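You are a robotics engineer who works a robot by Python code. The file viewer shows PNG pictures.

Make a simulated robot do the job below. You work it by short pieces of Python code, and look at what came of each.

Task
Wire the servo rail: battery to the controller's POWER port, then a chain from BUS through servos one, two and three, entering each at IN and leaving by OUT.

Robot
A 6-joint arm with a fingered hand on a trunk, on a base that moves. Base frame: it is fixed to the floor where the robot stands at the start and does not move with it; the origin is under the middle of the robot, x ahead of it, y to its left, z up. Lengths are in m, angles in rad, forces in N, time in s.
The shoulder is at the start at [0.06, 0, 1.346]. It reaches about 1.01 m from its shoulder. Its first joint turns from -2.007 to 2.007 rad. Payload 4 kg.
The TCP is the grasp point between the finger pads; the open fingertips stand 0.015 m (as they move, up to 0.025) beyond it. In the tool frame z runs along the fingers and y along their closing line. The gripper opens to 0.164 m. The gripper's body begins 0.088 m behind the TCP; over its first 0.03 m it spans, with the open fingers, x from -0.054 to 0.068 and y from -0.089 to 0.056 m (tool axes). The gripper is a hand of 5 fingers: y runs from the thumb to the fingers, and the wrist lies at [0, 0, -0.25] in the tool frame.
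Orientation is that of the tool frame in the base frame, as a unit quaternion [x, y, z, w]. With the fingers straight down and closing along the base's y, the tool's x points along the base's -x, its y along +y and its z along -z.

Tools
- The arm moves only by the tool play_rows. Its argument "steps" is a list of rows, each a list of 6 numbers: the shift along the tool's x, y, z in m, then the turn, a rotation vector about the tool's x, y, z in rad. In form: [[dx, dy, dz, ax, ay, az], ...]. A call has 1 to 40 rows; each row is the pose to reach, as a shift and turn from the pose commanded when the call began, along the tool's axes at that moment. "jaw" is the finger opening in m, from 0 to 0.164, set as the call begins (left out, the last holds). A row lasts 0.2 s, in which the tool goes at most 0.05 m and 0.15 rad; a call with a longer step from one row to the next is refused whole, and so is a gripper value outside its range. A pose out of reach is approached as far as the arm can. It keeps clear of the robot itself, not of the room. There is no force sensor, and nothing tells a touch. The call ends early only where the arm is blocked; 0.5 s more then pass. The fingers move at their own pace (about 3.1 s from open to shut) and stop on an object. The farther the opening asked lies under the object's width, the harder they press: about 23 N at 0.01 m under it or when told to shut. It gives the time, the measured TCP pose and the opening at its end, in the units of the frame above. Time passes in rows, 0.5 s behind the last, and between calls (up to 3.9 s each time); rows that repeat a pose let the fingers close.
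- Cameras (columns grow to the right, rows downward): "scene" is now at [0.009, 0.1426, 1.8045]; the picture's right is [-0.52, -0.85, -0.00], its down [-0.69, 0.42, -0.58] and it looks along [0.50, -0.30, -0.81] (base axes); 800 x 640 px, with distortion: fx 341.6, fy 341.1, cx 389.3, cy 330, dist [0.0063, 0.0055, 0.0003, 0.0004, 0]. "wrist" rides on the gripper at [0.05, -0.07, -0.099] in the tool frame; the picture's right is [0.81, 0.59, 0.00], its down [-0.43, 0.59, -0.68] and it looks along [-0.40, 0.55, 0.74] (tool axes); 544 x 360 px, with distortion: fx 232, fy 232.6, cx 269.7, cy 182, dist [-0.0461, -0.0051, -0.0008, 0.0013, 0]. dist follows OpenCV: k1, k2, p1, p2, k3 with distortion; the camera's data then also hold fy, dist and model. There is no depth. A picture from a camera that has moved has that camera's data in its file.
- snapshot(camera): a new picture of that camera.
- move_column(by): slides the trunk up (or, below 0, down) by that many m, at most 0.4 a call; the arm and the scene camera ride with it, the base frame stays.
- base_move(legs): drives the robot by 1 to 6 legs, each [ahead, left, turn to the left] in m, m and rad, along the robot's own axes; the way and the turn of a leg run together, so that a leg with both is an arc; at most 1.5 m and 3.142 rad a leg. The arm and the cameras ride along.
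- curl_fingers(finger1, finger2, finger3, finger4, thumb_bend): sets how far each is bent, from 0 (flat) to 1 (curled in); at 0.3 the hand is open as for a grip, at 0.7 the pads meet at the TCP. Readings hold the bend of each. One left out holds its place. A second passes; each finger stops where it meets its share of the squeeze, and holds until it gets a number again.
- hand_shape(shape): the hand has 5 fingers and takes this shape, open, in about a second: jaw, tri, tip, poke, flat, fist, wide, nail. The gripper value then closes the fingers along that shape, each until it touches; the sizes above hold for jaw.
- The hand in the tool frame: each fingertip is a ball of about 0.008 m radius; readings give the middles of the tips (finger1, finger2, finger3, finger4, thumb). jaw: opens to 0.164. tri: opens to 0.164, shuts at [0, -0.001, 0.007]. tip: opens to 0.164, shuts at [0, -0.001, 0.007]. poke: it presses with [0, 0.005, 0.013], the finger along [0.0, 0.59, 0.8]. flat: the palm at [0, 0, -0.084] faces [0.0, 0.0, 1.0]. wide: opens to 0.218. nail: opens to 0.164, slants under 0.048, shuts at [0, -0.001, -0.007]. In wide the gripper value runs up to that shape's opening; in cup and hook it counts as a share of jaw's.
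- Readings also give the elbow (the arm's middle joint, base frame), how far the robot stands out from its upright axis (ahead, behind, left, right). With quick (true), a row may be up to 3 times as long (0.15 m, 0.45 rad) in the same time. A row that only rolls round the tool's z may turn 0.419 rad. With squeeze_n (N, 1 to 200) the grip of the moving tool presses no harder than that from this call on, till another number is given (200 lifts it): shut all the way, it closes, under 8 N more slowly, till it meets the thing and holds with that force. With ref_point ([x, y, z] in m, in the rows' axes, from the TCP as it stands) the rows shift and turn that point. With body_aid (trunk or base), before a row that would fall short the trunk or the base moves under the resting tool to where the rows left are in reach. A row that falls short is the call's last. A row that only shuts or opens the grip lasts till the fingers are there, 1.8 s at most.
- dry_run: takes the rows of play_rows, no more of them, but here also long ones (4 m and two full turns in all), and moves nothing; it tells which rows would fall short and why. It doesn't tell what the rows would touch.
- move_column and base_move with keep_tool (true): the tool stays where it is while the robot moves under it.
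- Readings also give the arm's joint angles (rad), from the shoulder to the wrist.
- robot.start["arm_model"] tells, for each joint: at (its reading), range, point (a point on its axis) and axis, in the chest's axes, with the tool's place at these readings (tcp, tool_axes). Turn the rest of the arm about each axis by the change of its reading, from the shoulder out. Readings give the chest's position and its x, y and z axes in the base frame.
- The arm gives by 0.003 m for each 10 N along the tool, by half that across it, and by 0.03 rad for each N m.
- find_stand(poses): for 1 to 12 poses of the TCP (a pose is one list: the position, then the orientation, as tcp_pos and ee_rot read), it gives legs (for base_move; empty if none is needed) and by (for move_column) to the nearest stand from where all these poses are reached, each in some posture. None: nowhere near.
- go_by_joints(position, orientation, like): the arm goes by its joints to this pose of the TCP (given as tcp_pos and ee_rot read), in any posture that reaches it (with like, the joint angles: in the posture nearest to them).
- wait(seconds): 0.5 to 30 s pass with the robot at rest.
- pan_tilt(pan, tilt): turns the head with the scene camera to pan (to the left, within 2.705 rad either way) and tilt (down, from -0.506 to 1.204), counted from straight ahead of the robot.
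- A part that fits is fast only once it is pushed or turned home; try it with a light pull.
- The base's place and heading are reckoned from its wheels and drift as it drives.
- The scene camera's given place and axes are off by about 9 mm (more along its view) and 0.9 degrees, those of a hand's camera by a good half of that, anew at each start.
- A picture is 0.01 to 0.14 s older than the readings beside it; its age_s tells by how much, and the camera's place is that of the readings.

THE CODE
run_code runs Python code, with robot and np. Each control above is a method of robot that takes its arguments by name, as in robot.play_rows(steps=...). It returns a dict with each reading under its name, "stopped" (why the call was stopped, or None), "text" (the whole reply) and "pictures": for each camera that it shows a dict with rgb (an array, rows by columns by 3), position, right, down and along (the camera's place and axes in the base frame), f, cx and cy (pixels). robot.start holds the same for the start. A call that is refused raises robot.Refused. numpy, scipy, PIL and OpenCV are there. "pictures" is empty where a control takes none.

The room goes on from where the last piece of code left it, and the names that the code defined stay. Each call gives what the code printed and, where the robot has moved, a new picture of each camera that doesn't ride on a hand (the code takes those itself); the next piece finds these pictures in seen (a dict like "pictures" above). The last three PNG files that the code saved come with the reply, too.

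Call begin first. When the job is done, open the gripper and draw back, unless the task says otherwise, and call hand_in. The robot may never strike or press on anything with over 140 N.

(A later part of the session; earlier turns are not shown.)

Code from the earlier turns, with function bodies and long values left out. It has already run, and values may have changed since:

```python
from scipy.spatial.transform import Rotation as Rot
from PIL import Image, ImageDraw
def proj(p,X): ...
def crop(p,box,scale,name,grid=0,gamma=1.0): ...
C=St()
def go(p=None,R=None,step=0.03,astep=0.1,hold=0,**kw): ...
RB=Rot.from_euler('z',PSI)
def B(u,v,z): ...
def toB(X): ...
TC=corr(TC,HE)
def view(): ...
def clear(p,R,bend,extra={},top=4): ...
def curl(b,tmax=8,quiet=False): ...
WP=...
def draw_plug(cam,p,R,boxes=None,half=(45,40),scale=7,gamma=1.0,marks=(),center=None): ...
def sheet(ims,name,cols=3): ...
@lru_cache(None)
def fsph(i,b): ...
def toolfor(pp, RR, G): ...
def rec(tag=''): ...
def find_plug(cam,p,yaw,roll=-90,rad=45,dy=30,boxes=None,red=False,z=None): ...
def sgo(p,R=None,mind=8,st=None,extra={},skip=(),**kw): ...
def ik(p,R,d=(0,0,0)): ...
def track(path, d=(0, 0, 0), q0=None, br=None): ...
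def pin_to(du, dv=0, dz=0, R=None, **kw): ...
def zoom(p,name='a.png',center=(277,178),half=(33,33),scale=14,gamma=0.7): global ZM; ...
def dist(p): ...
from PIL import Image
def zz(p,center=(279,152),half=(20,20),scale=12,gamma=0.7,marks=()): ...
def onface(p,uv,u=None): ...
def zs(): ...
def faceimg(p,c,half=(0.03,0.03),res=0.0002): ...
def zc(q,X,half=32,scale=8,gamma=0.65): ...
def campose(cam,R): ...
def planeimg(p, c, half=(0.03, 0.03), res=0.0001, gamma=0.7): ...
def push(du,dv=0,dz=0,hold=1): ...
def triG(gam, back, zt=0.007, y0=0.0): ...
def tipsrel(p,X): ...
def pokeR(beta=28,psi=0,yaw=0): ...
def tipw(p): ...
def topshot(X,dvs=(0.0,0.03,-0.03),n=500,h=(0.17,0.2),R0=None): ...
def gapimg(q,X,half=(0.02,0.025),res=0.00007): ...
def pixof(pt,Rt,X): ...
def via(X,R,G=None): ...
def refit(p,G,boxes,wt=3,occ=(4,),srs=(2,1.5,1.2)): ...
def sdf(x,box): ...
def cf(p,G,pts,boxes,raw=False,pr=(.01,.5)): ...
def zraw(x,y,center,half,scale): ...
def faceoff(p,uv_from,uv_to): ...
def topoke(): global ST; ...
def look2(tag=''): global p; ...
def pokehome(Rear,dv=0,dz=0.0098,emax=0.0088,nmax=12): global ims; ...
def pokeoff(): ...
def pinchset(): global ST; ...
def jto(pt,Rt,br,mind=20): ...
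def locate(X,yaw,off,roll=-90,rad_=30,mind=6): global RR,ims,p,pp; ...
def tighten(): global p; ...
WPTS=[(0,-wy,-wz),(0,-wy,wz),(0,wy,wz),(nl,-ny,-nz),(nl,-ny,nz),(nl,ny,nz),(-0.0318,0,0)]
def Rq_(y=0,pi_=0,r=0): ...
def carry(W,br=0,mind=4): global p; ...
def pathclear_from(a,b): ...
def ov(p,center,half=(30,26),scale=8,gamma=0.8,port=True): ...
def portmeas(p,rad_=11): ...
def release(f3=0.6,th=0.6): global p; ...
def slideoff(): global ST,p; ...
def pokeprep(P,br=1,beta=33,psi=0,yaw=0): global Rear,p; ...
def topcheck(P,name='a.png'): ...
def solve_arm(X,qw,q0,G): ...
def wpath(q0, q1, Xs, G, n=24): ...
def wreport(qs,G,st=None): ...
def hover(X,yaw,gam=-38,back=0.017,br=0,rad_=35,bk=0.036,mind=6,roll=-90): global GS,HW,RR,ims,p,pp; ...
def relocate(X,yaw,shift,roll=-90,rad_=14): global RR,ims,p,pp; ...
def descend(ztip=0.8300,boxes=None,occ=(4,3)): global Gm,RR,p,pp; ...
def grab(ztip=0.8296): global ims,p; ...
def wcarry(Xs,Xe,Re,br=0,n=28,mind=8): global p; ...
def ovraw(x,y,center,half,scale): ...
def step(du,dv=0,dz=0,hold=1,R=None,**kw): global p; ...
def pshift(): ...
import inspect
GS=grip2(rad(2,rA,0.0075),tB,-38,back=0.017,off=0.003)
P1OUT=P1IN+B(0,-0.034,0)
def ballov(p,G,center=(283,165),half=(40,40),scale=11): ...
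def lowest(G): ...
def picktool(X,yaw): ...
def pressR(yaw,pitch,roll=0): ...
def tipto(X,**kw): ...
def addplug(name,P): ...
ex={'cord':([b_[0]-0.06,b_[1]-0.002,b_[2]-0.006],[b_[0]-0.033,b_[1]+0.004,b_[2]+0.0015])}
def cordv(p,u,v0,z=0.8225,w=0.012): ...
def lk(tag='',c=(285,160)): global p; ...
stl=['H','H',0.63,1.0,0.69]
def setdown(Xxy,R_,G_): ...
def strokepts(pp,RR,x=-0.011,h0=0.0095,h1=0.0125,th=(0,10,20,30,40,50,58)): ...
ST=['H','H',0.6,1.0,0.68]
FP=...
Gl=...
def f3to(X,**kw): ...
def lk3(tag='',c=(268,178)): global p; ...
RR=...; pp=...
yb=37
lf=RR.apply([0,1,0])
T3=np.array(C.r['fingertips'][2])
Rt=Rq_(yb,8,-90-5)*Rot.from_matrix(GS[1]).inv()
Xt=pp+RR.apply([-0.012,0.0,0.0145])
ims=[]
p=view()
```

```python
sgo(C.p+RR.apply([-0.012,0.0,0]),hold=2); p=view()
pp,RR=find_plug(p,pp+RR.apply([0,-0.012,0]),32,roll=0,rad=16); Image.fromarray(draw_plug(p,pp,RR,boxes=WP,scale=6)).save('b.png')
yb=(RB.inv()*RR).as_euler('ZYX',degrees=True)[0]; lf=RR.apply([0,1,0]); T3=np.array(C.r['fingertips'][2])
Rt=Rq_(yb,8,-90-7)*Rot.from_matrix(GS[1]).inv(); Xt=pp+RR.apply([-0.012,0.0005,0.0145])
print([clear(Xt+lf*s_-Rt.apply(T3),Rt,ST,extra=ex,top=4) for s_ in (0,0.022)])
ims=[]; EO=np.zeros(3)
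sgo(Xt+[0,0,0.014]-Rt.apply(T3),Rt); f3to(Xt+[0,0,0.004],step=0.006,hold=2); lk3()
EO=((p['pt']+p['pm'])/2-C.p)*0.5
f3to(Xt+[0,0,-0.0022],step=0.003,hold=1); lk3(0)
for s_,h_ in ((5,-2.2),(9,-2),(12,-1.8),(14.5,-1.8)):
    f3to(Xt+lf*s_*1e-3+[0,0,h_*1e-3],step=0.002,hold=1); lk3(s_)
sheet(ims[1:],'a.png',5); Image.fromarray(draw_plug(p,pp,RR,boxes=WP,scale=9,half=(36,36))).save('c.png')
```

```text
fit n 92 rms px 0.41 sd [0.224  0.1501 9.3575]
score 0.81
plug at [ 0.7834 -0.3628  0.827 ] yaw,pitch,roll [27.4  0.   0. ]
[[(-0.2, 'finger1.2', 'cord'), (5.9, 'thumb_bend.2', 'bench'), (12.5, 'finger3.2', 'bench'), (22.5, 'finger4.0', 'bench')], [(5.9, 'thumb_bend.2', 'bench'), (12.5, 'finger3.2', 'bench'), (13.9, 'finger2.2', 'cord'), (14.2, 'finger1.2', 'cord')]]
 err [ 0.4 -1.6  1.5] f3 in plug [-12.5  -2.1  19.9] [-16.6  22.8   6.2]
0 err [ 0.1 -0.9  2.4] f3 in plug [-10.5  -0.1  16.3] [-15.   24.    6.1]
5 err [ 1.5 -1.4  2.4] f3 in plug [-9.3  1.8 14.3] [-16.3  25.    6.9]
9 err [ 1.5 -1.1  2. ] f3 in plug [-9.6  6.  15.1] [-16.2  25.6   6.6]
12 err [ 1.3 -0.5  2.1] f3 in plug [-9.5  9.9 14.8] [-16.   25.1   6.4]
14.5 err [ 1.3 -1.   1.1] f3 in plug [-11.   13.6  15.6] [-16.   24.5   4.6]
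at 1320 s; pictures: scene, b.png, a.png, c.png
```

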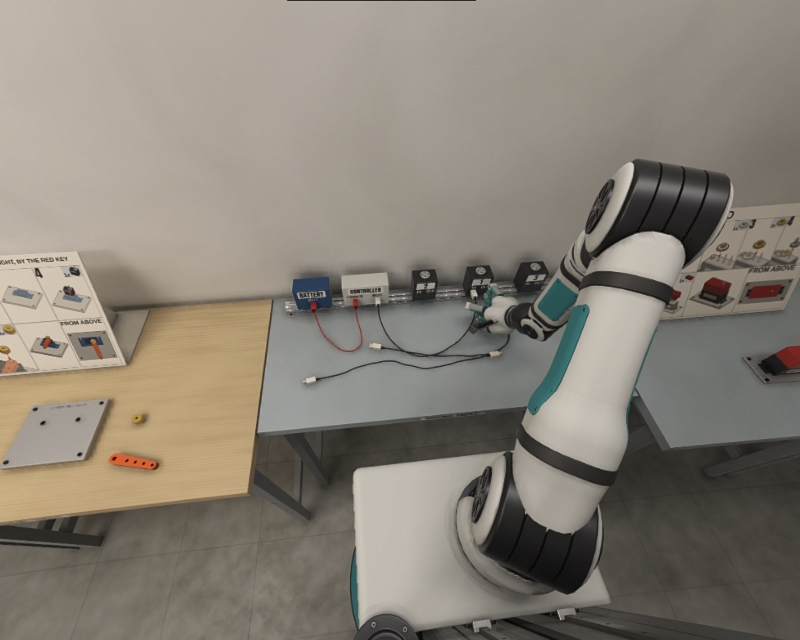

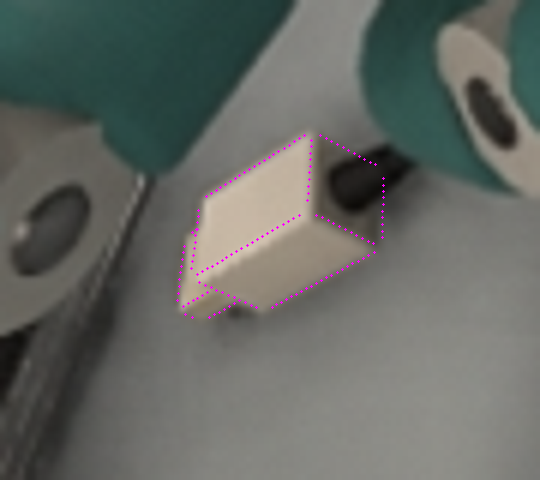

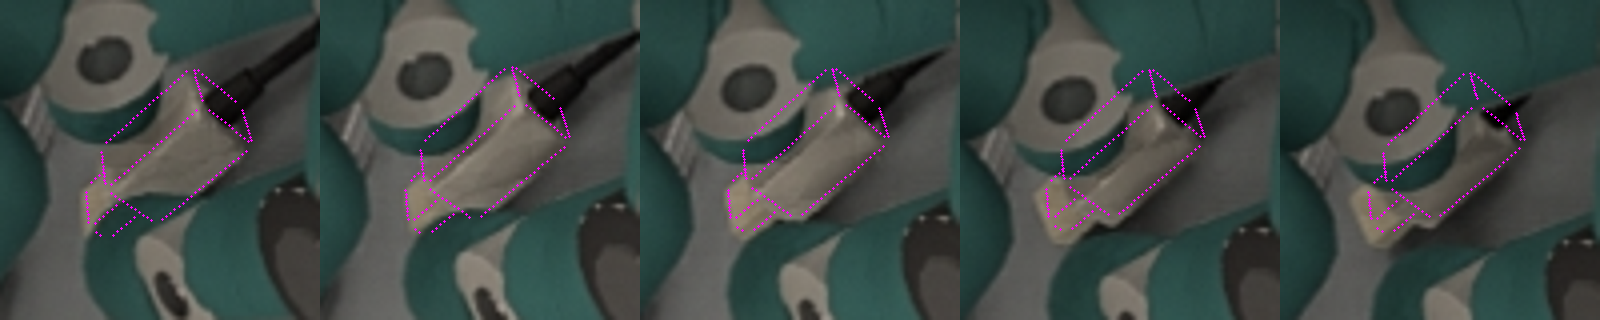

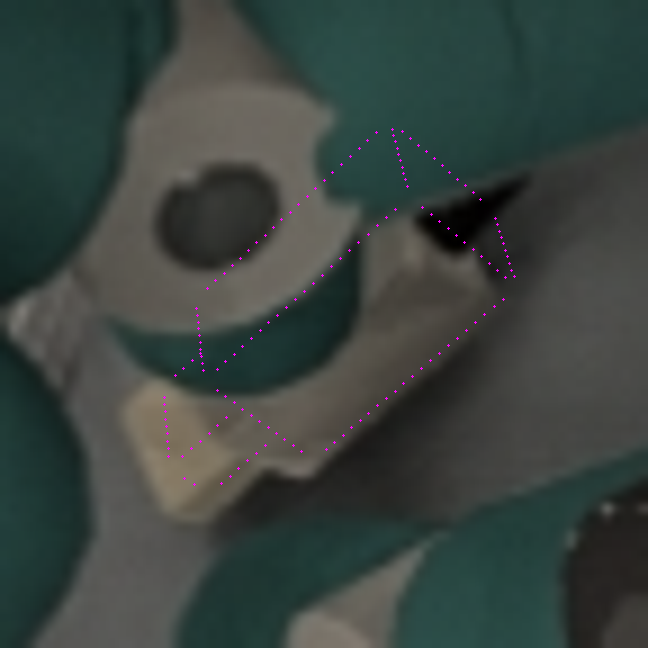

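```python
def tilted(th):
    piv=pp+RR.apply([0,0.0061,-0.0065]); R=RR*Rot.from_euler('x',-th,degrees=True); return piv-R.apply([0,0.0061,-0.0065]),R
def wire(p,X,R,c,half=(30,28),scale=7):
    im=crop(p,(c[0]-half[0],c[1]-half[1],c[0]+half[0],c[1]+half[1]),scale,None,gamma=0.6); d=ImageDraw.Draw(im)
    tr=lambda uv:tuple((np.array(uv)-np.array(c)+np.array(half)+.5)*scale)
    for lo,hi in WP:
        c8=[np.array([(lo,hi)[i][0],(lo,hi)[j][1],(lo,hi)[k][2]]) for i in (0,1) for j in (0,1) for k in (0,1)]
        for q in c8:
            x,y=tr(proj(p,X+R.apply(q))); d.ellipse([x-2,y-2,x+2,y+2],fill=(255,0,255))
    return np.array(im.rotate(180))
c=tuple(np.round(proj(p,pp+RR.apply([-0.008,0.004,0]))).astype(int))
sheet([wire(p,*tilted(t),c) for t in (25,35,45)],'a.png',3)
```

```text
at 1320 s; pictures: a.png
```

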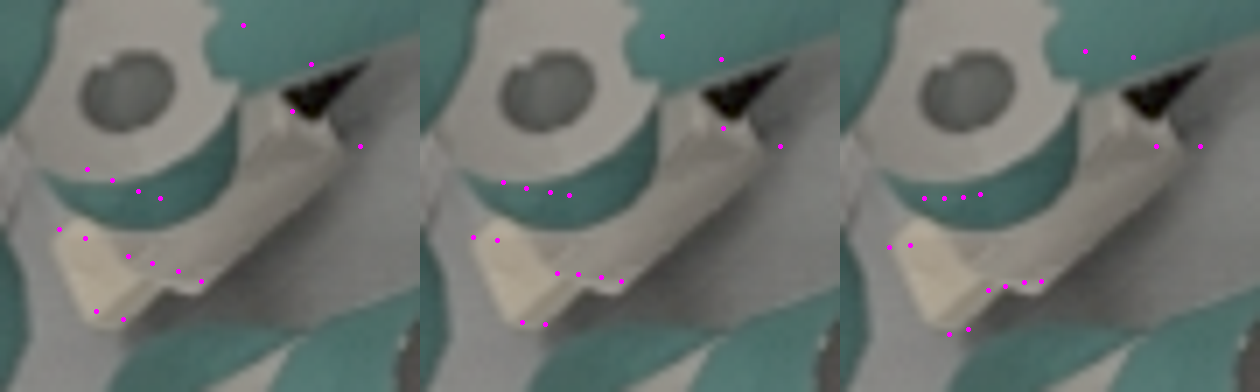

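```python
ims=[]
for s_,h_ in ((16.5,-2.4),(18,-2.9)):
    f3to(Xt+lf*s_*1e-3+[0,0,h_*1e-3],step=0.0015,hold=1); lk3(s_)
sheet([wire(p,*tilted(t),c) for t in (35,45,55)],'a.png',3)
```

```text
16.5 err [ 1.1 -0.9  0.9] f3 in plug [-12.3  16.   12.6] [-16.6  23.1   4.7]
18 err [ 0.3 -1.1  1. ] f3 in plug [-13.   17.8  12.8] [-16.6  23.1   4.7]
at 1322 s; pictures: scene, a.png
```

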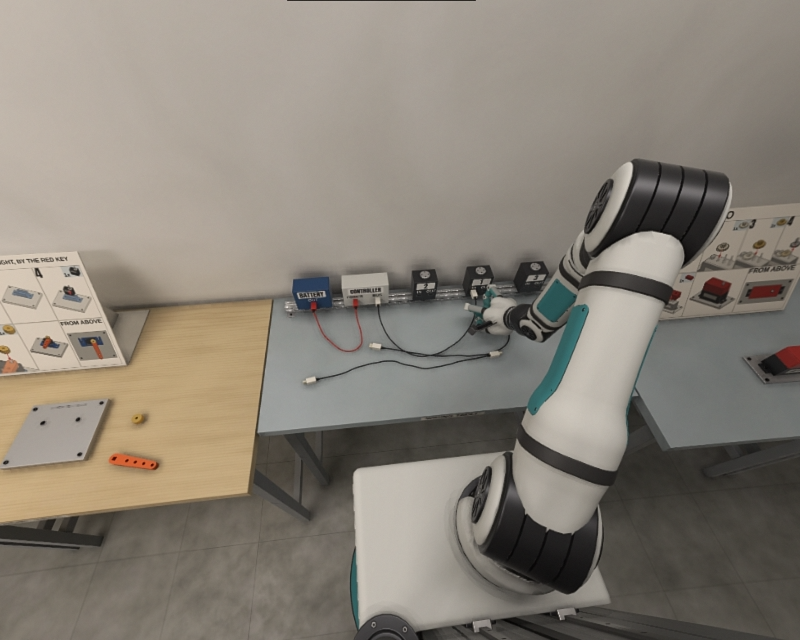

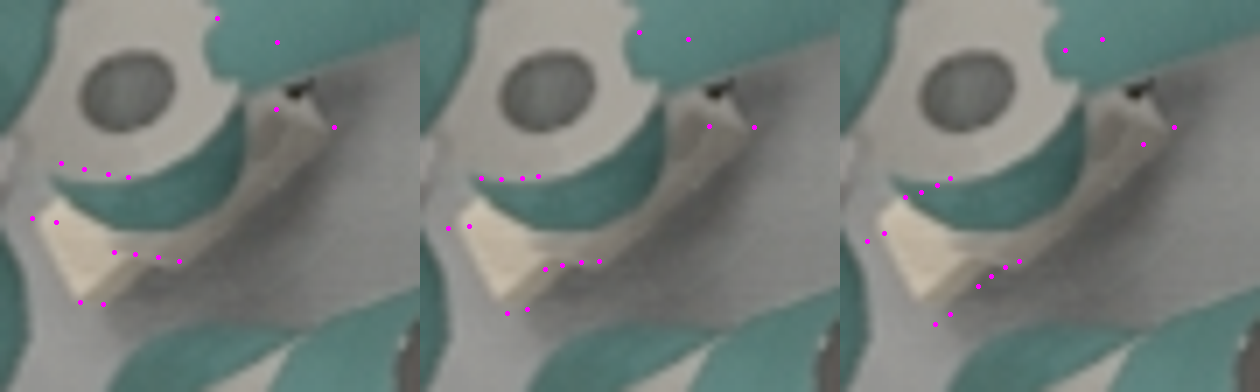

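```python
ims=[]
f3to(Xt+lf*0.0193+[0,0,-0.0033],step=0.001,hold=1); lk3(19.3); w1=wire(p,*tilted(45),c)
f3to(Xt+lf*0.0193+[0,0,0.001],step=0.002,hold=1); lk3('up'); w2=wire(p,*tilted(45),c)
f3to(Xt+lf*0.0193+[0,0,0.012],step=0.005,hold=1); lk3('up'); 
sgo(C.p+RR.apply([-0.042,-0.045,0])+[0,0,0.002],hold=2); p=view()
sheet([w1,w2],'a.png',2)
zoom(p,'b.png',center=tuple(np.round(proj(p,pp+RR.apply([-0.01,0.005,0]))).astype(int)),half=(36,36),scale=8)
```

```text
19.3 err [ 0.5 -0.9  1.6] f3 in plug [-12.7  19.6  13.5] [-16.6  23.1   4.7]
up err [ 1.4 -1.   0.3] f3 in plug [-12.9  17.6  14.1] [-18.7  22.9   4.9]
up err [0.4 0.1 0.1] f3 in plug [-14.   19.6  25.5] [-18.7  22.9   4.9]
at 1325 s; pictures: scene, a.png, b.png
```

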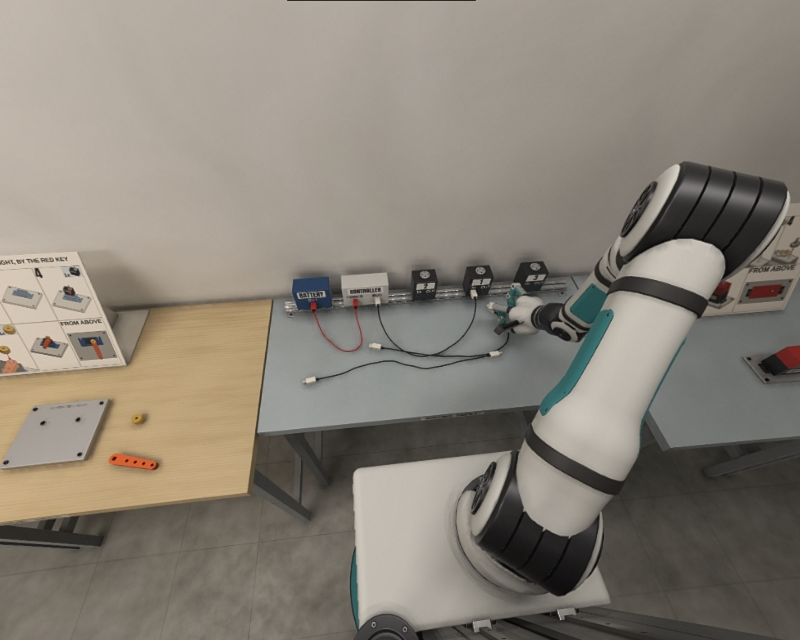

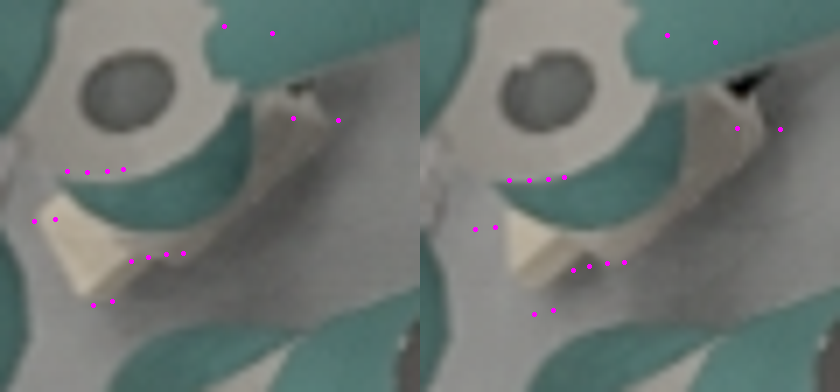

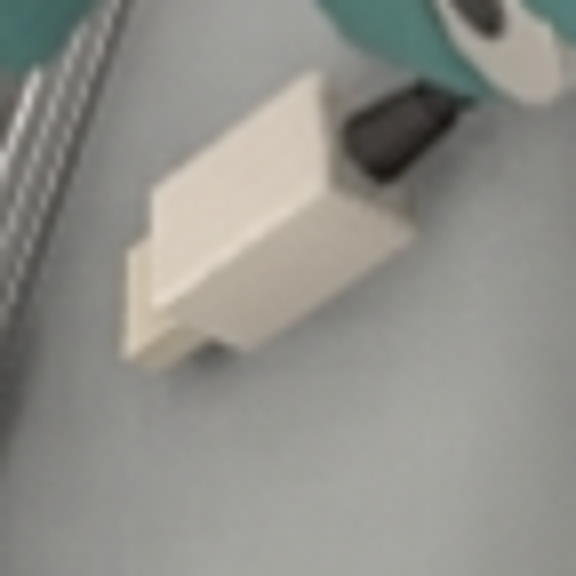

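```python
pp,RR=find_plug(p,pp,27,roll=0,rad=16); yb=(RB.inv()*RR).as_euler('ZYX',degrees=True)[0]
DY=12; DR=0
curl([None,None,0.58,None,None],quiet=True); curl([None,None,0.6,None,0.68])
hover(pp,yb,back=0.016,br=1,roll=0,rad_=12)
pt,Rt=picktool(pp,yb); print(clear(pt,Rt,ST,extra=ex,top=6))
for roll in (80,90,100):
    for pit in (25,35,45):
        X,t=setdown(B(0.755,-0.42,0),Rq_(10,pit,roll),Gl); q=ik(*t)
        print(roll,pit,[x[[4,5,6]].round(2) for x in q],clear(*t,stl,top=3))
```

```text
fit n 82 rms px 0.29 sd [0.1662 0.1062 8.2964]
score 0.84
plug at [ 0.7854 -0.3648  0.827 ] yaw,pitch,roll [26.4  0.   0. ]
t 1328.7 bend [0.75, 0.75, 0.6, 1.0, 0.69] tips [[0.0263, -0.0095, -0.0317], [0.0158, 0.0214, -0.032], [-0.0168, 0.0228, 0.0074], [0.0204, 0.0059, -0.0469], [0.0004, -0.0074, 0.0034]]
eps 8.6 rA 0.0209
fit n 93 rms px 0.42 sd [0.1978 0.1212 7.8719]
score 0.81
plug at [ 0.7858 -0.3631  0.827 ] yaw,pitch,roll [26.4  0.   0. ]
[(-2.7, 'thumb_bend.2', 'bench'), (1.5, 'finger3.2', 'bench'), (6.1, 'finger4.0', 'bench'), (11.1, 'finger1.1', 'cord'), (26.4, 'palm', 'bench'), (29.2, 'finger2.1', 's1')]
80 25 [array([0.92, 1.06, 0.56]), array([-2.22, -1.06, -2.59])] [(-1.1, 'finger3.1', 'bench'), (13.4, 'finger2.1', 'bench'), (14.8, 'finger1.0', 's3')]
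80 35 [array([0.74, 1.09, 0.81]), array([-2.4 , -1.09, -2.33])] [(2.2, 'finger1.0', 's3'), (4.8, 'finger3.2', 'bench'), (16.6, 'finger2.1', 'bench')]
80 45 [array([0.57, 1.16, 1.06]), array([-2.57, -1.16, -2.08])] [(-9.1, 'finger1.0', 's3'), (9.9, 'finger3.2', 'bench'), (19.0, 'finger2.1', 'bench')]
90 25 [array([0.97, 1.17, 0.64]), array([-2.17, -1.17, -2.5 ])] [(-4.2, 'finger3.1', 'bench'), (1.0, 'finger2.0', 'bench'), (16.9, 'finger1.0', 's3')]
90 35 [array([0.82, 1.18, 0.88]), array([-2.32, -1.18, -2.26])] [(3.5, 'finger3.2', 'bench'), (5.9, 'finger1.0', 's3'), (6.4, 'finger2.0', 'bench')]
90 45 [array([0.67, 1.23, 1.11]), array([-2.47, -1.23, -2.03])] [(-4.0, 'finger1.0', 's3'), (8.8, 'finger3.2', 'bench'), (11.3, 'finger2.0', 'bench')]
100 25 [array([1.03, 1.27, 0.72]), array([-2.11, -1.27, -2.42])] [(-13.0, 'finger2.0', 'bench'), (-6.0, 'finger3.1', 'bench'), (20.2, 'finger1.0', 's3')]
100 35 [array([0.9 , 1.25, 0.94]), array([-2.24, -1.25, -2.2 ])] [(-6.2, 'finger2.0', 'bench'), (3.2, 'finger3.2', 'bench'), (11.1, 'finger1.0', 's3')]
100 45 [array([0.77, 1.28, 1.17]), array([-2.37, -1.28, -1.97])] [(0.4, 'finger2.0', 'bench'), (2.9, 'finger1.0', 's3'), (8.5, 'finger3.2', 'bench')]
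at 1330 s; pictures: scene, w.png, a.png
```

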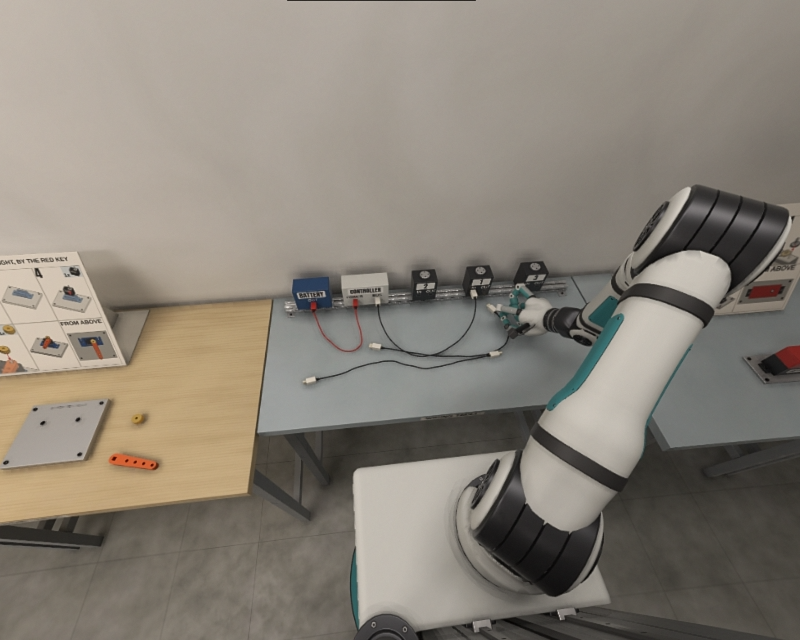

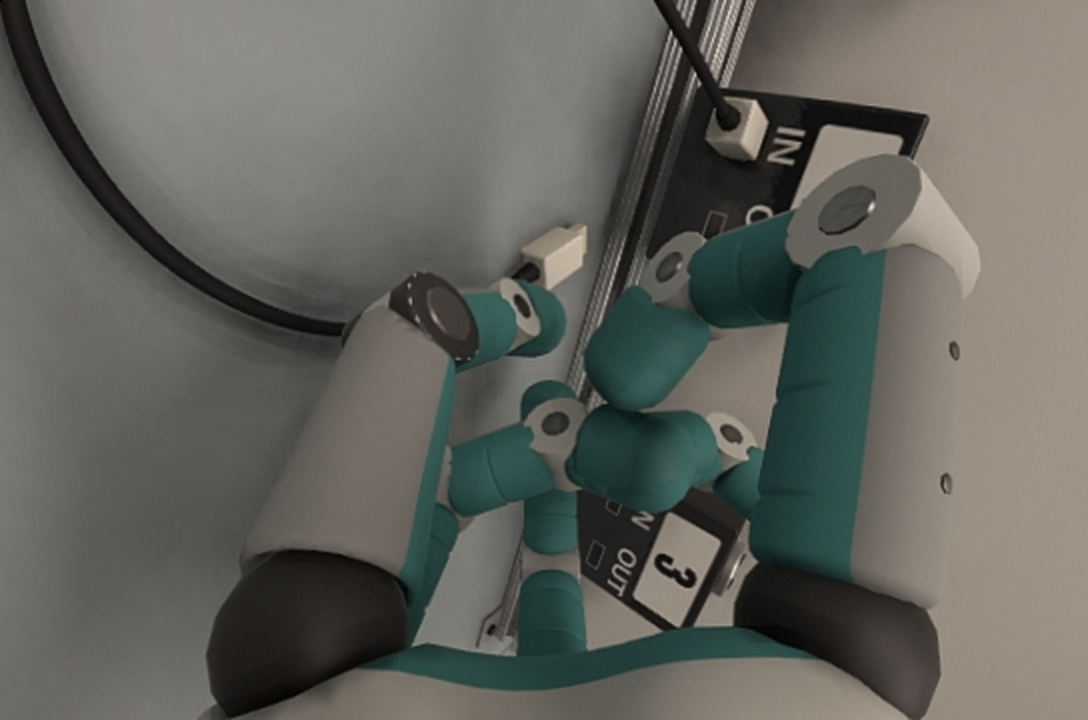

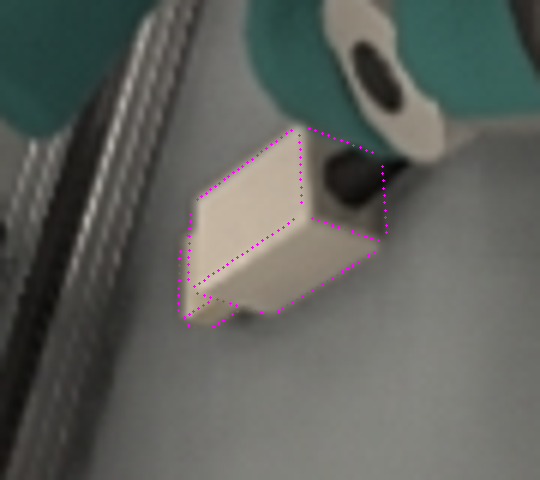

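```python
sgo(C.p+B(-0.02,0,0.08)); jto(C.p,C.R,0)
hover(pp,yb,back=0.016,br=0,roll=0,rad_=12); print(C.r['joint angles'])
grab(0.8296); Image.open('a.png').save('b.png')
go(C.p+B(-0.02,-0.008,0.003),step=0.008,hold=1); p=rec('back'); zoom(p,'a.png',center=(280,162),half=(36,36),scale=13)
```

```text
rows 68 clearance (45.1, 'thumb_bend.2', 'bench')
[0.756, 0.623, 0.0, 2.03, 1.491, 0.848, -1.518]
eps 8.6 rA 0.0209
fit n 79 rms px 0.37 sd [0.2472 0.1452 8.6702]
score 0.80
plug at [ 0.7856 -0.3635  0.827 ] yaw,pitch,roll [26.7  0.   0. ]
[0.726, 0.834, 0.0, 1.93, 1.632, 0.838, -1.676]
sync [ 1.3 -0.2 -1.6] fits [[0.7845, -0.3635, 0.827], [0.782, -0.3624, 0.827], [0.7854, -0.3649, 0.827]]
plug at [ 0.7844 -0.3636  0.827 ] yaw,pitch,roll [26.5  0.   0. ]
low t 1350.9 err [-0.8  0.5 -1.2] bend [0.75, 0.75, 0.6, 1.0, 0.68] [-0.0167, 0.0231, 0.0055] [0.0004, -0.0074, 0.0034]
tips z [0.8292 0.8286]
[[-15.2, -19.0, 3.6], [-19.1, 15.8, 2.9]]
close t 1352.5 err [-0.7  0.4 -1.1] bend [0.75, 0.75, 0.63, 1.0, 0.68] [-0.012, 0.0172, 0.0082] [0.0004, -0.0074, 0.0034]
lifted t 1353.4 err [-0.5  0.5 -0.6] bend [0.75, 0.75, 0.63, 1.0, 0.7] [-0.0105, 0.0154, 0.0101] [0.0003, -0.009, 0.0047]
dist 27.2
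back t 1354.6 err [-1.2  0.4  1. ] bend [0.75, 0.75, 0.63, 1.0, 0.7] [-0.0105, 0.0154, 0.0101] [0.0003, -0.009, 0.0047]
at 1355 s; pictures: scene, w.png, b.png, a.png
```

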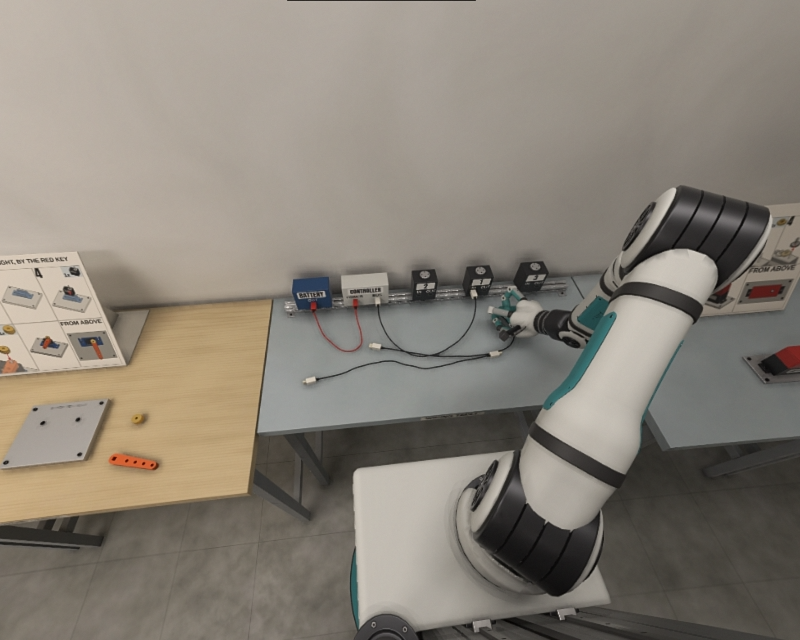

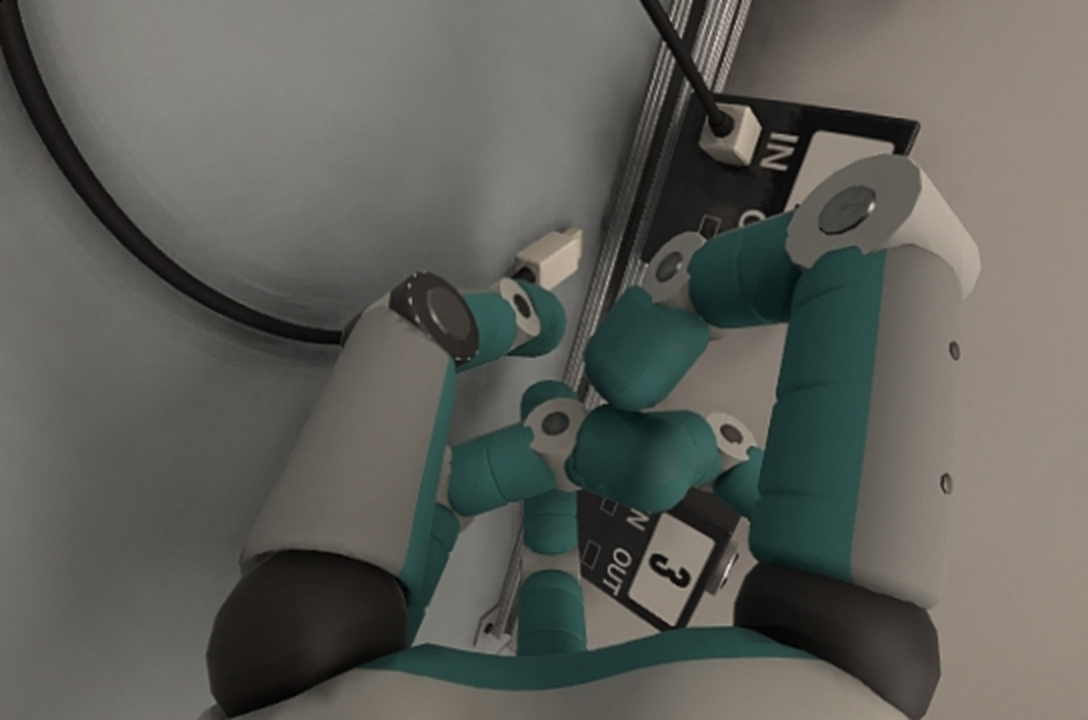

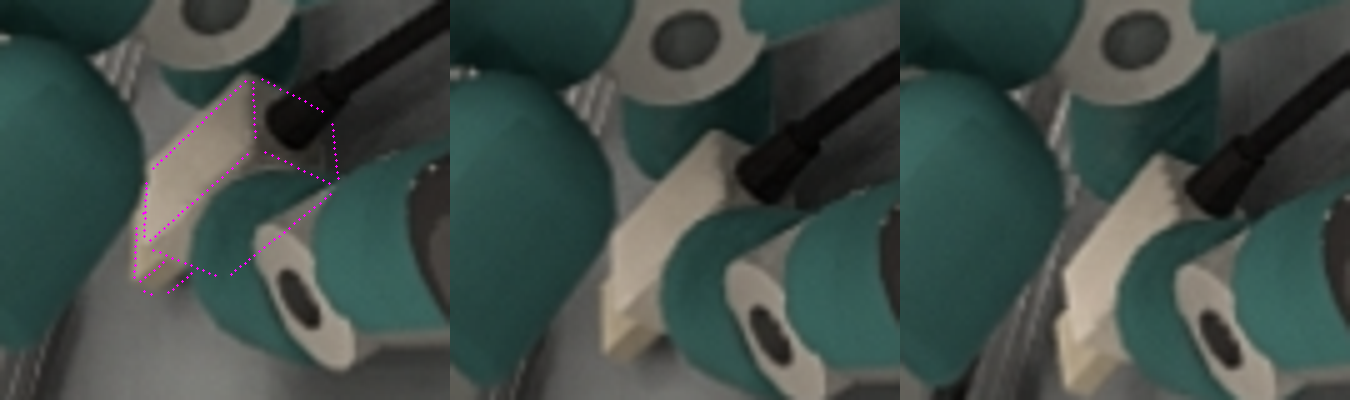

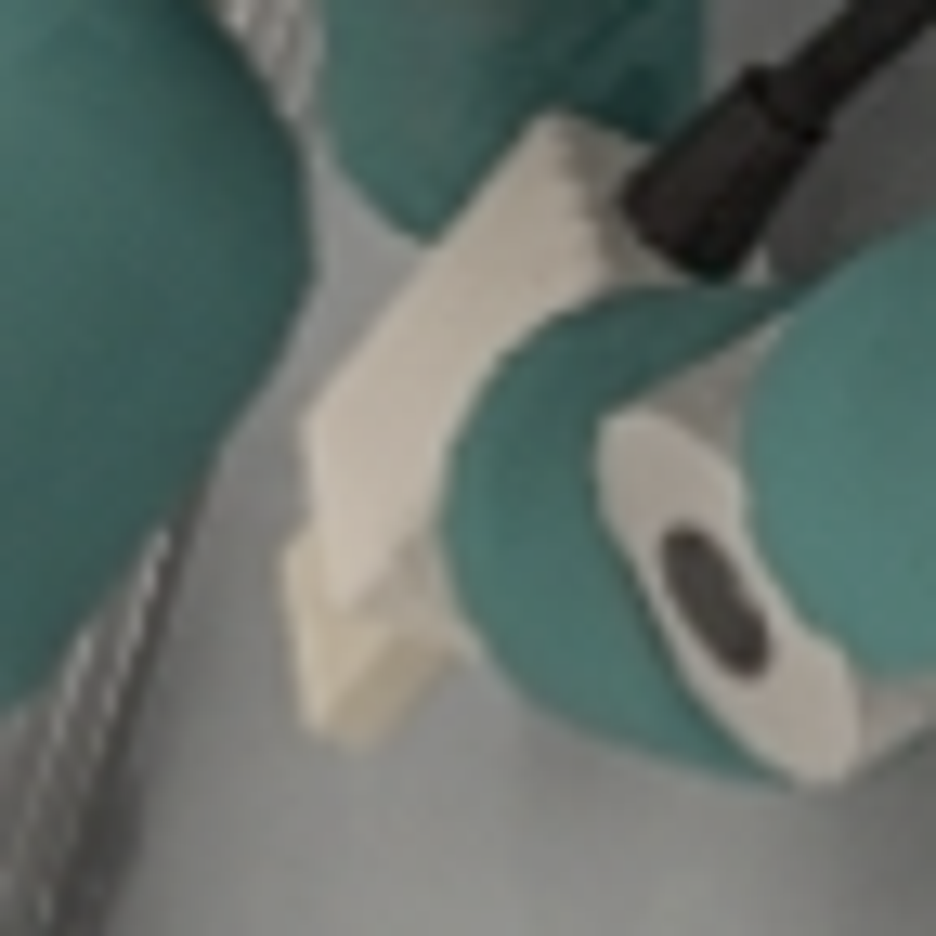

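```python
FP2=[FP[0],FP[1],FP[3],FP[4],FP[5],FP[6],FP[7]]
Gm=cf(p,Gl,list(zip(FP2,[(300,420),(336,618),(280,553),(312,735),(368,753),(550,106),(790,100)])),WP)
print(Gm[0]*1e3,Gm[1].round(2)); ST=['H','H',0.63,1.0,0.68]; G_flat=Gm
t=toolfor(P1OUT+B(-0.0045,0,0),Rq_(3,3,3),Gm); print('flat at OUT',clear(*t,ST,extra=ex,top=4))
for roll in (90,100):
    for pit in (25,32,40):
        X,t=setdown(B(0.745,-0.385,0),Rq_(18,pit,roll),Gm); q=ik(*t)
        print(roll,pit,q[0][[4,5,6]].round(2),clear(*t,ST,top=3))
```

```text
res [ 0.3 -0.6  0.1  1.   0.2 -0.5 -0.   0.3 -1.5  0.2 -0.2  0.3  0.2 -0.7] sdf [np.float64(7.6), np.float64(7.3)] sd [0.2 0.4 0.6] [1.4 1.  1.2]
  tip [ 8.4  6.3 30.3] ypr [38.5  1.8 -5. ] [[-16.6, -13.7, 1.7], [-18.6, 13.4, 3.8]]
[ 3.1869  4.8749 23.0705] [[ 0.58  0.39  0.72]
 [ 0.16 -0.92  0.36]
 [ 0.8  -0.09 -0.59]]
flat at OUT [(-2.3, 'thumb_bend.2', 'b_1in'), (-1.7, 'thumb_bend.1', 'cord'), (-0.2, 'thumb_bend.2', 'p_1in'), (13.0, 'finger2.1', 's1')]
90 25 [1.12 1.34 0.46] [(-16.0, 'finger2.0', 'bench'), (-13.5, 'finger3.1', 'bench'), (11.7, 'palm', 'bench')]
90 32 [1.04 1.29 0.59] [(-11.4, 'finger2.0', 'bench'), (-7.1, 'finger3.1', 'bench'), (23.9, 'palm', 'bench')]
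90 40 [0.94 1.26 0.75] [(-6.0, 'finger2.0', 'bench'), (0.2, 'finger3.1', 'bench'), (18.8, 'finger1.0', 's3')]
100 25 [1.18 1.42 0.55] [(-29.2, 'finger2.0', 'bench'), (-15.8, 'finger3.0', 'bench'), (-0.1, 'palm', 'bench')]
100 32 [1.11 1.36 0.67] [(-23.7, 'finger2.0', 'bench'), (-7.9, 'finger3.1', 'bench'), (12.9, 'palm', 'bench')]
100 40 [1.03 1.3  0.83] [(-17.1, 'finger2.0', 'bench'), (-0.5, 'finger3.1', 'bench'), (23.8, 'finger1.0', 's3')]
at 1355 s; pictures: none, as the robot has not moved
```

```python
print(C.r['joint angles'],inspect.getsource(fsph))
for R_ in ((3,3,3),(5,3,3),(5,5,4),(6,2,4),(4,0,4)):
    o=[]
    for du in (-0.03,-0.009,-0.0045):
        t=toolfor(P1OUT+B(du,0,0),Rq_(*R_),Gm); o.append(clear(*t,ST,extra=ex,top=2))
    print(R_,[q[[4,5,6]].round(2) for q in ik(*t)],o)
```

```text
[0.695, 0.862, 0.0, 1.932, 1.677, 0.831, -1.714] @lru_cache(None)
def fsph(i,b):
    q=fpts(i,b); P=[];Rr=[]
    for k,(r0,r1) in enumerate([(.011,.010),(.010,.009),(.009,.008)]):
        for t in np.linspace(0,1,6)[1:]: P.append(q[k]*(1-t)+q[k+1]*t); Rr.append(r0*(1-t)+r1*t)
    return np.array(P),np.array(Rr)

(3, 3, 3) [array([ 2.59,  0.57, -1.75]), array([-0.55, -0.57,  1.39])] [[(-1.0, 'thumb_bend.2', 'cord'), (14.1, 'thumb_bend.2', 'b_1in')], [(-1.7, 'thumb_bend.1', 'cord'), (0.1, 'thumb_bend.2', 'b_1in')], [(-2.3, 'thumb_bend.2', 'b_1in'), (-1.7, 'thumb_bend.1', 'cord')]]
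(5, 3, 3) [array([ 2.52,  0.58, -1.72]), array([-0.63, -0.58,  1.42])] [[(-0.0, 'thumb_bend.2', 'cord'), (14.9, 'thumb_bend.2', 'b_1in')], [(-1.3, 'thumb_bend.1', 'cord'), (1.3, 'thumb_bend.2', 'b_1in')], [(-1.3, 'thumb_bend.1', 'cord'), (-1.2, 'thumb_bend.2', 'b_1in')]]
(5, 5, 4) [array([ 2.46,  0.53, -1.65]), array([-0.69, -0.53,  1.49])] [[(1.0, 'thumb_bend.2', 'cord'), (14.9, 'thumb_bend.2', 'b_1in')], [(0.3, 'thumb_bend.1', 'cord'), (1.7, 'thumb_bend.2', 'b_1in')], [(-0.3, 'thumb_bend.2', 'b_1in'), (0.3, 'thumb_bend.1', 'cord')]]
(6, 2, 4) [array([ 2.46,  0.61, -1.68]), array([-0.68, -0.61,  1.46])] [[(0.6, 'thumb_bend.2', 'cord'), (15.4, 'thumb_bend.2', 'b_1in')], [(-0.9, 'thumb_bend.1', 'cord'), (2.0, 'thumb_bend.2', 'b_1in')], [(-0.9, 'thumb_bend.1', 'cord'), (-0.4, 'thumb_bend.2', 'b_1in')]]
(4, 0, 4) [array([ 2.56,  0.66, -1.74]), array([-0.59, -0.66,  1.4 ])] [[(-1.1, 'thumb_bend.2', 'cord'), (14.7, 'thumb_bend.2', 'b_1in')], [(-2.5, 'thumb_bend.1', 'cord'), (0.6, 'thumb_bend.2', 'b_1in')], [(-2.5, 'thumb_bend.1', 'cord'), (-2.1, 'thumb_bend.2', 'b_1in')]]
at 1355 s; pictures: none, as the robot has not moved
```

```python
RI=Rq_(4,3,3); PW=B(0.813,-0.3452,0.8705); ims=[]; pref=p
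def carry(W,br=0,mind=4):
    global p
    d0=dist(p); path=[(C.p,C.R)]+[toolfor(X,R,Gm) for X,R in W]; print(track(path,br=br)); print([pathclear_from(a,b) for a,b in zip(path[:-1],path[1:])])
    for pt,Rt in path[1:]:
        sgo(pt,Rt,step=0.012,astep=0.06,mind=mind,hold=1); p=view(); ims.append(np.array(Image.fromarray(zz(p,center=(283,165),half=(40,40),scale=4,gamma=0.8)).rotate(180))); print('carry',p['tips'][[2,4]].tolist())
        if abs(dist(p)-d0)>3: break
carry([(B(0.765,-0.372,0.868),Rq_(24,3,0)),(B(0.773,-0.356,0.872),RI)])
sheet(ims,'a.png',2); Image.fromarray(p['rgb']).resize((1088,720),Image.LANCZOS).save('w.png'); print(C.r['joint angles'])
```

```text
start [ 0.69  0.86  0.    1.92  1.68  0.83 -1.71] end [ 0.48  0.66  0.    2.19  2.51  0.63 -1.76] margins [1.26 0.98 0.38 0.35 0.59 1.24] min|q6| 0.63
[(7.9, 'thumb_bend.2', 'bench'), (30.2, 'thumb_bend.2', 'b_1in')]
carry [[-0.0105, 0.0154, 0.0101], [0.0003, -0.009, 0.0047]]
carry [[-0.0105, 0.0154, 0.0101], [0.0003, -0.009, 0.0047]]
[0.483, 0.661, 0.0, 2.197, 2.517, 0.634, -1.77]
at 1358 s; pictures: scene, a.png, w.png
```

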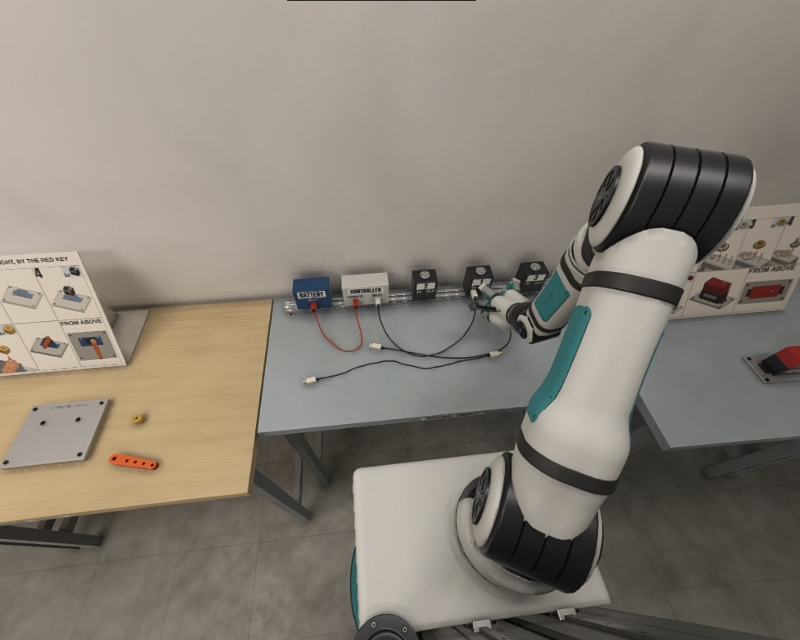

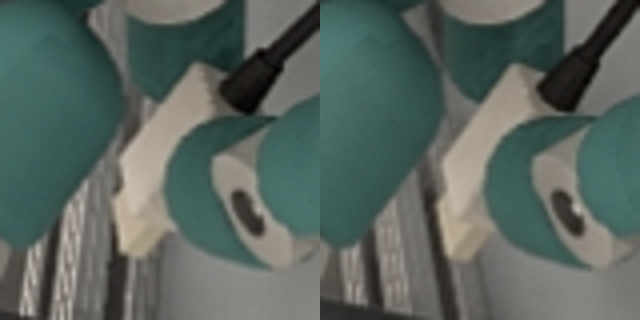

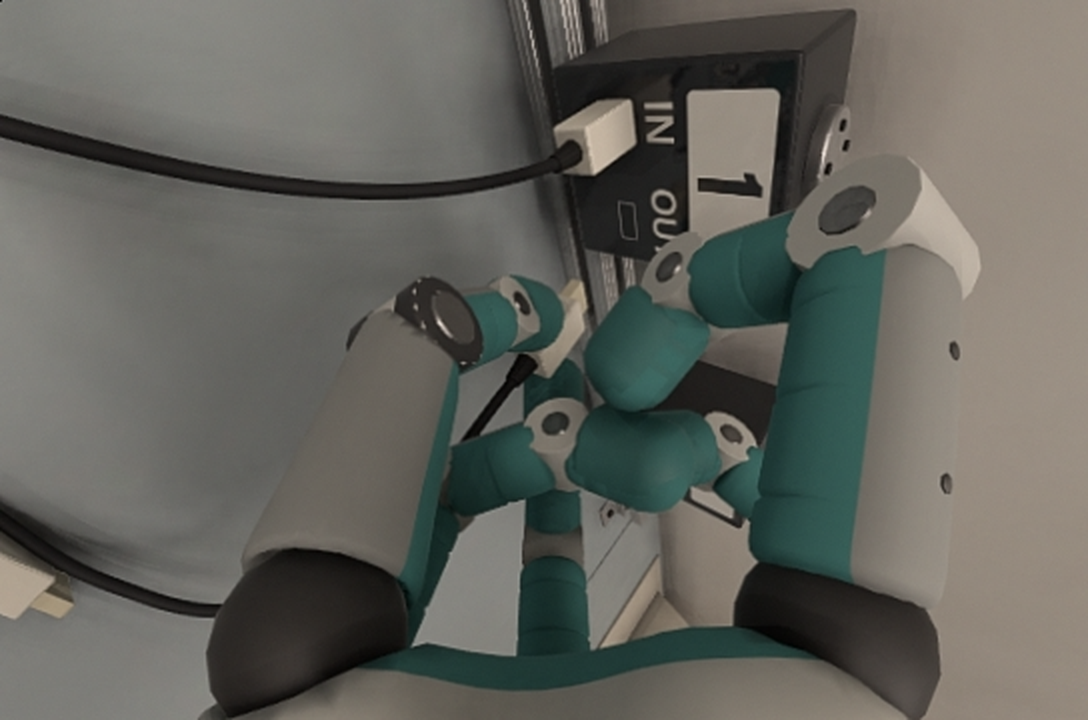

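```python
zoom(p,'a.png',center=(280,162),half=(36,36),scale=13,gamma=0.9)
Image.fromarray(ov(p,(314,110),(20,20),18,gamma=0.6)).save('b.png')
```

```text
at 1358 s; pictures: a.png, b.png
```

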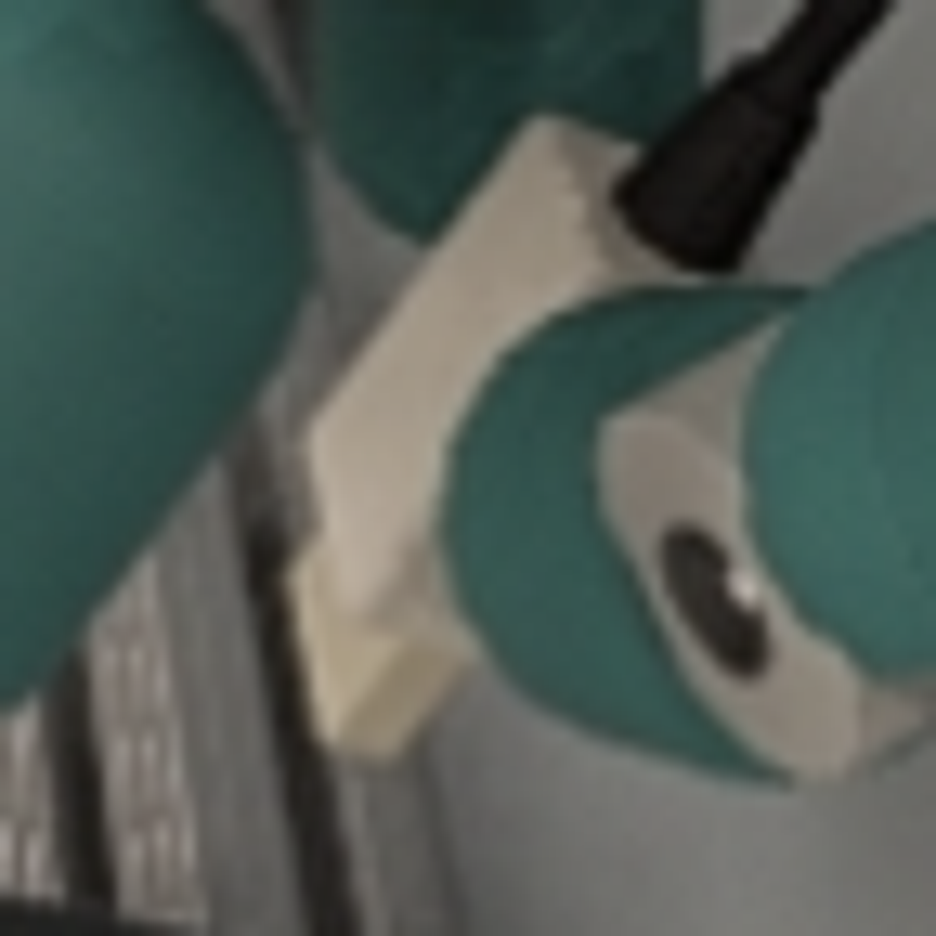

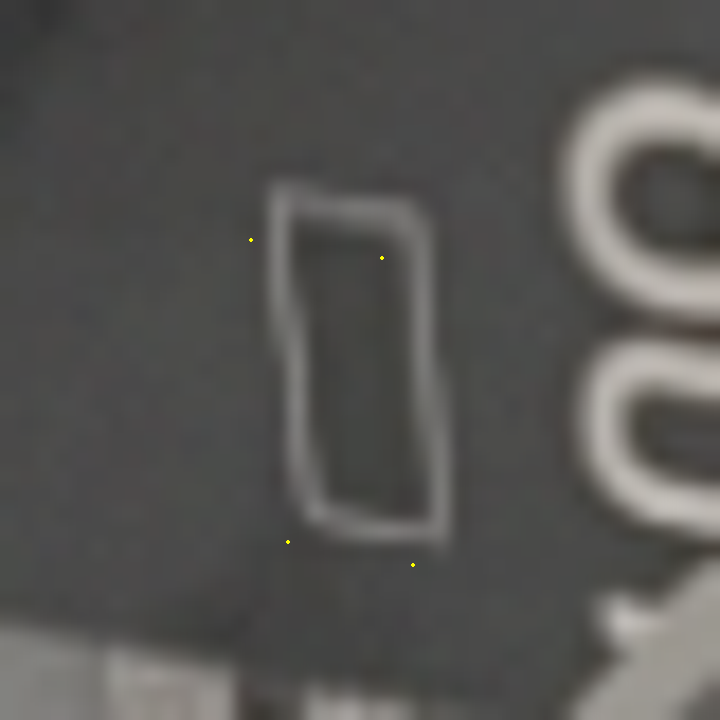

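```python
Gm=cf(p,Gm,list(zip(FP2,[(306,432),(347,628),(289,578),(331,752),(392,765),(543,112),(781,85)])),WP)
uv=ovraw(361,366,(314,110),(20,20),18); V1=[(p,uv)]
for u_ in (0.8145,0.813,0.8115): print(toB(onface(p,uv,u_)))
PW=onface(p,uv,0.8135)
WPTS_side=WPTS; 
def ov(p,center,half=(30,26),scale=8,gamma=0.8,port=True):
    im=crop(p,(center[0]-half[0],center[1]-half[1],center[0]+half[0],center[1]+half[1]),scale,None,gamma=gamma); d=ImageDraw.Draw(im)
    tr=lambda uv:tuple((np.array(uv)-np.array(center)+np.array(half)+.5)*scale)
    for X in OVP:
        x,y=tr(proj(TC,Gm[0]+Gm[1]@np.array(X))); d.ellipse([x-1.5,y-1.5,x+1.5,y+1.5],fill=(255,0,255))
    if port:
        for sy,sz in ((1,1),(-1,1),(-1,-1),(1,-1)):
            x,y=tr(proj(p,PW+B(0,sy*0.0071,sz*0.0032))); d.ellipse([x-1.5,y-1.5,x+1.5,y+1.5],fill=(255,255,0))
    return np.array(im)
OVP=[FP[0],FP[1],FP[3],FP[4],FP[5],(0.0088,-0.0059,-0.0023)]
pin_to(-0.03,-0.003,0,step=0.008); pin_to(-0.02,0,0,step=0.006,hold=2); p=view(); print(toB((p['pt']+p['pm'])/2-C.p)*1e3,p['tips'][[2,4]])
CEN=(293,140); Image.fromarray(ov(p,CEN,(26,26),16,gamma=0.6)).save('b.png'); Image.fromarray(p['rgb']).resize((1088,720),Image.LANCZOS).save('w.png')
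```

```text
res [ 0.3 -1.1 -0.   0.8  0.1 -0.2  0.1  0.3 -1.   0.  -0.1  0.4  0.1 -1.2] sdf [np.float64(7.6), np.float64(7.3)] sd [0.2 0.4 0.7] [1.3 0.9 1.2]
  tip [ 8.3  5.2 30.7] ypr [6.3 4.5 2.3] [[-17.3, -13.7, 1.7], [-18.3, 13.4, 4.0]]
[ 0.8145 -0.3442  0.871 ]
[ 0.813  -0.3433  0.872 ]
[ 0.8115 -0.3423  0.8731]
[-1.3849  0.8581  0.0656] [[-0.0105  0.0154  0.0101]
 [ 0.0003 -0.009   0.0047]]
at 1359 s; pictures: scene, b.png, w.png
```

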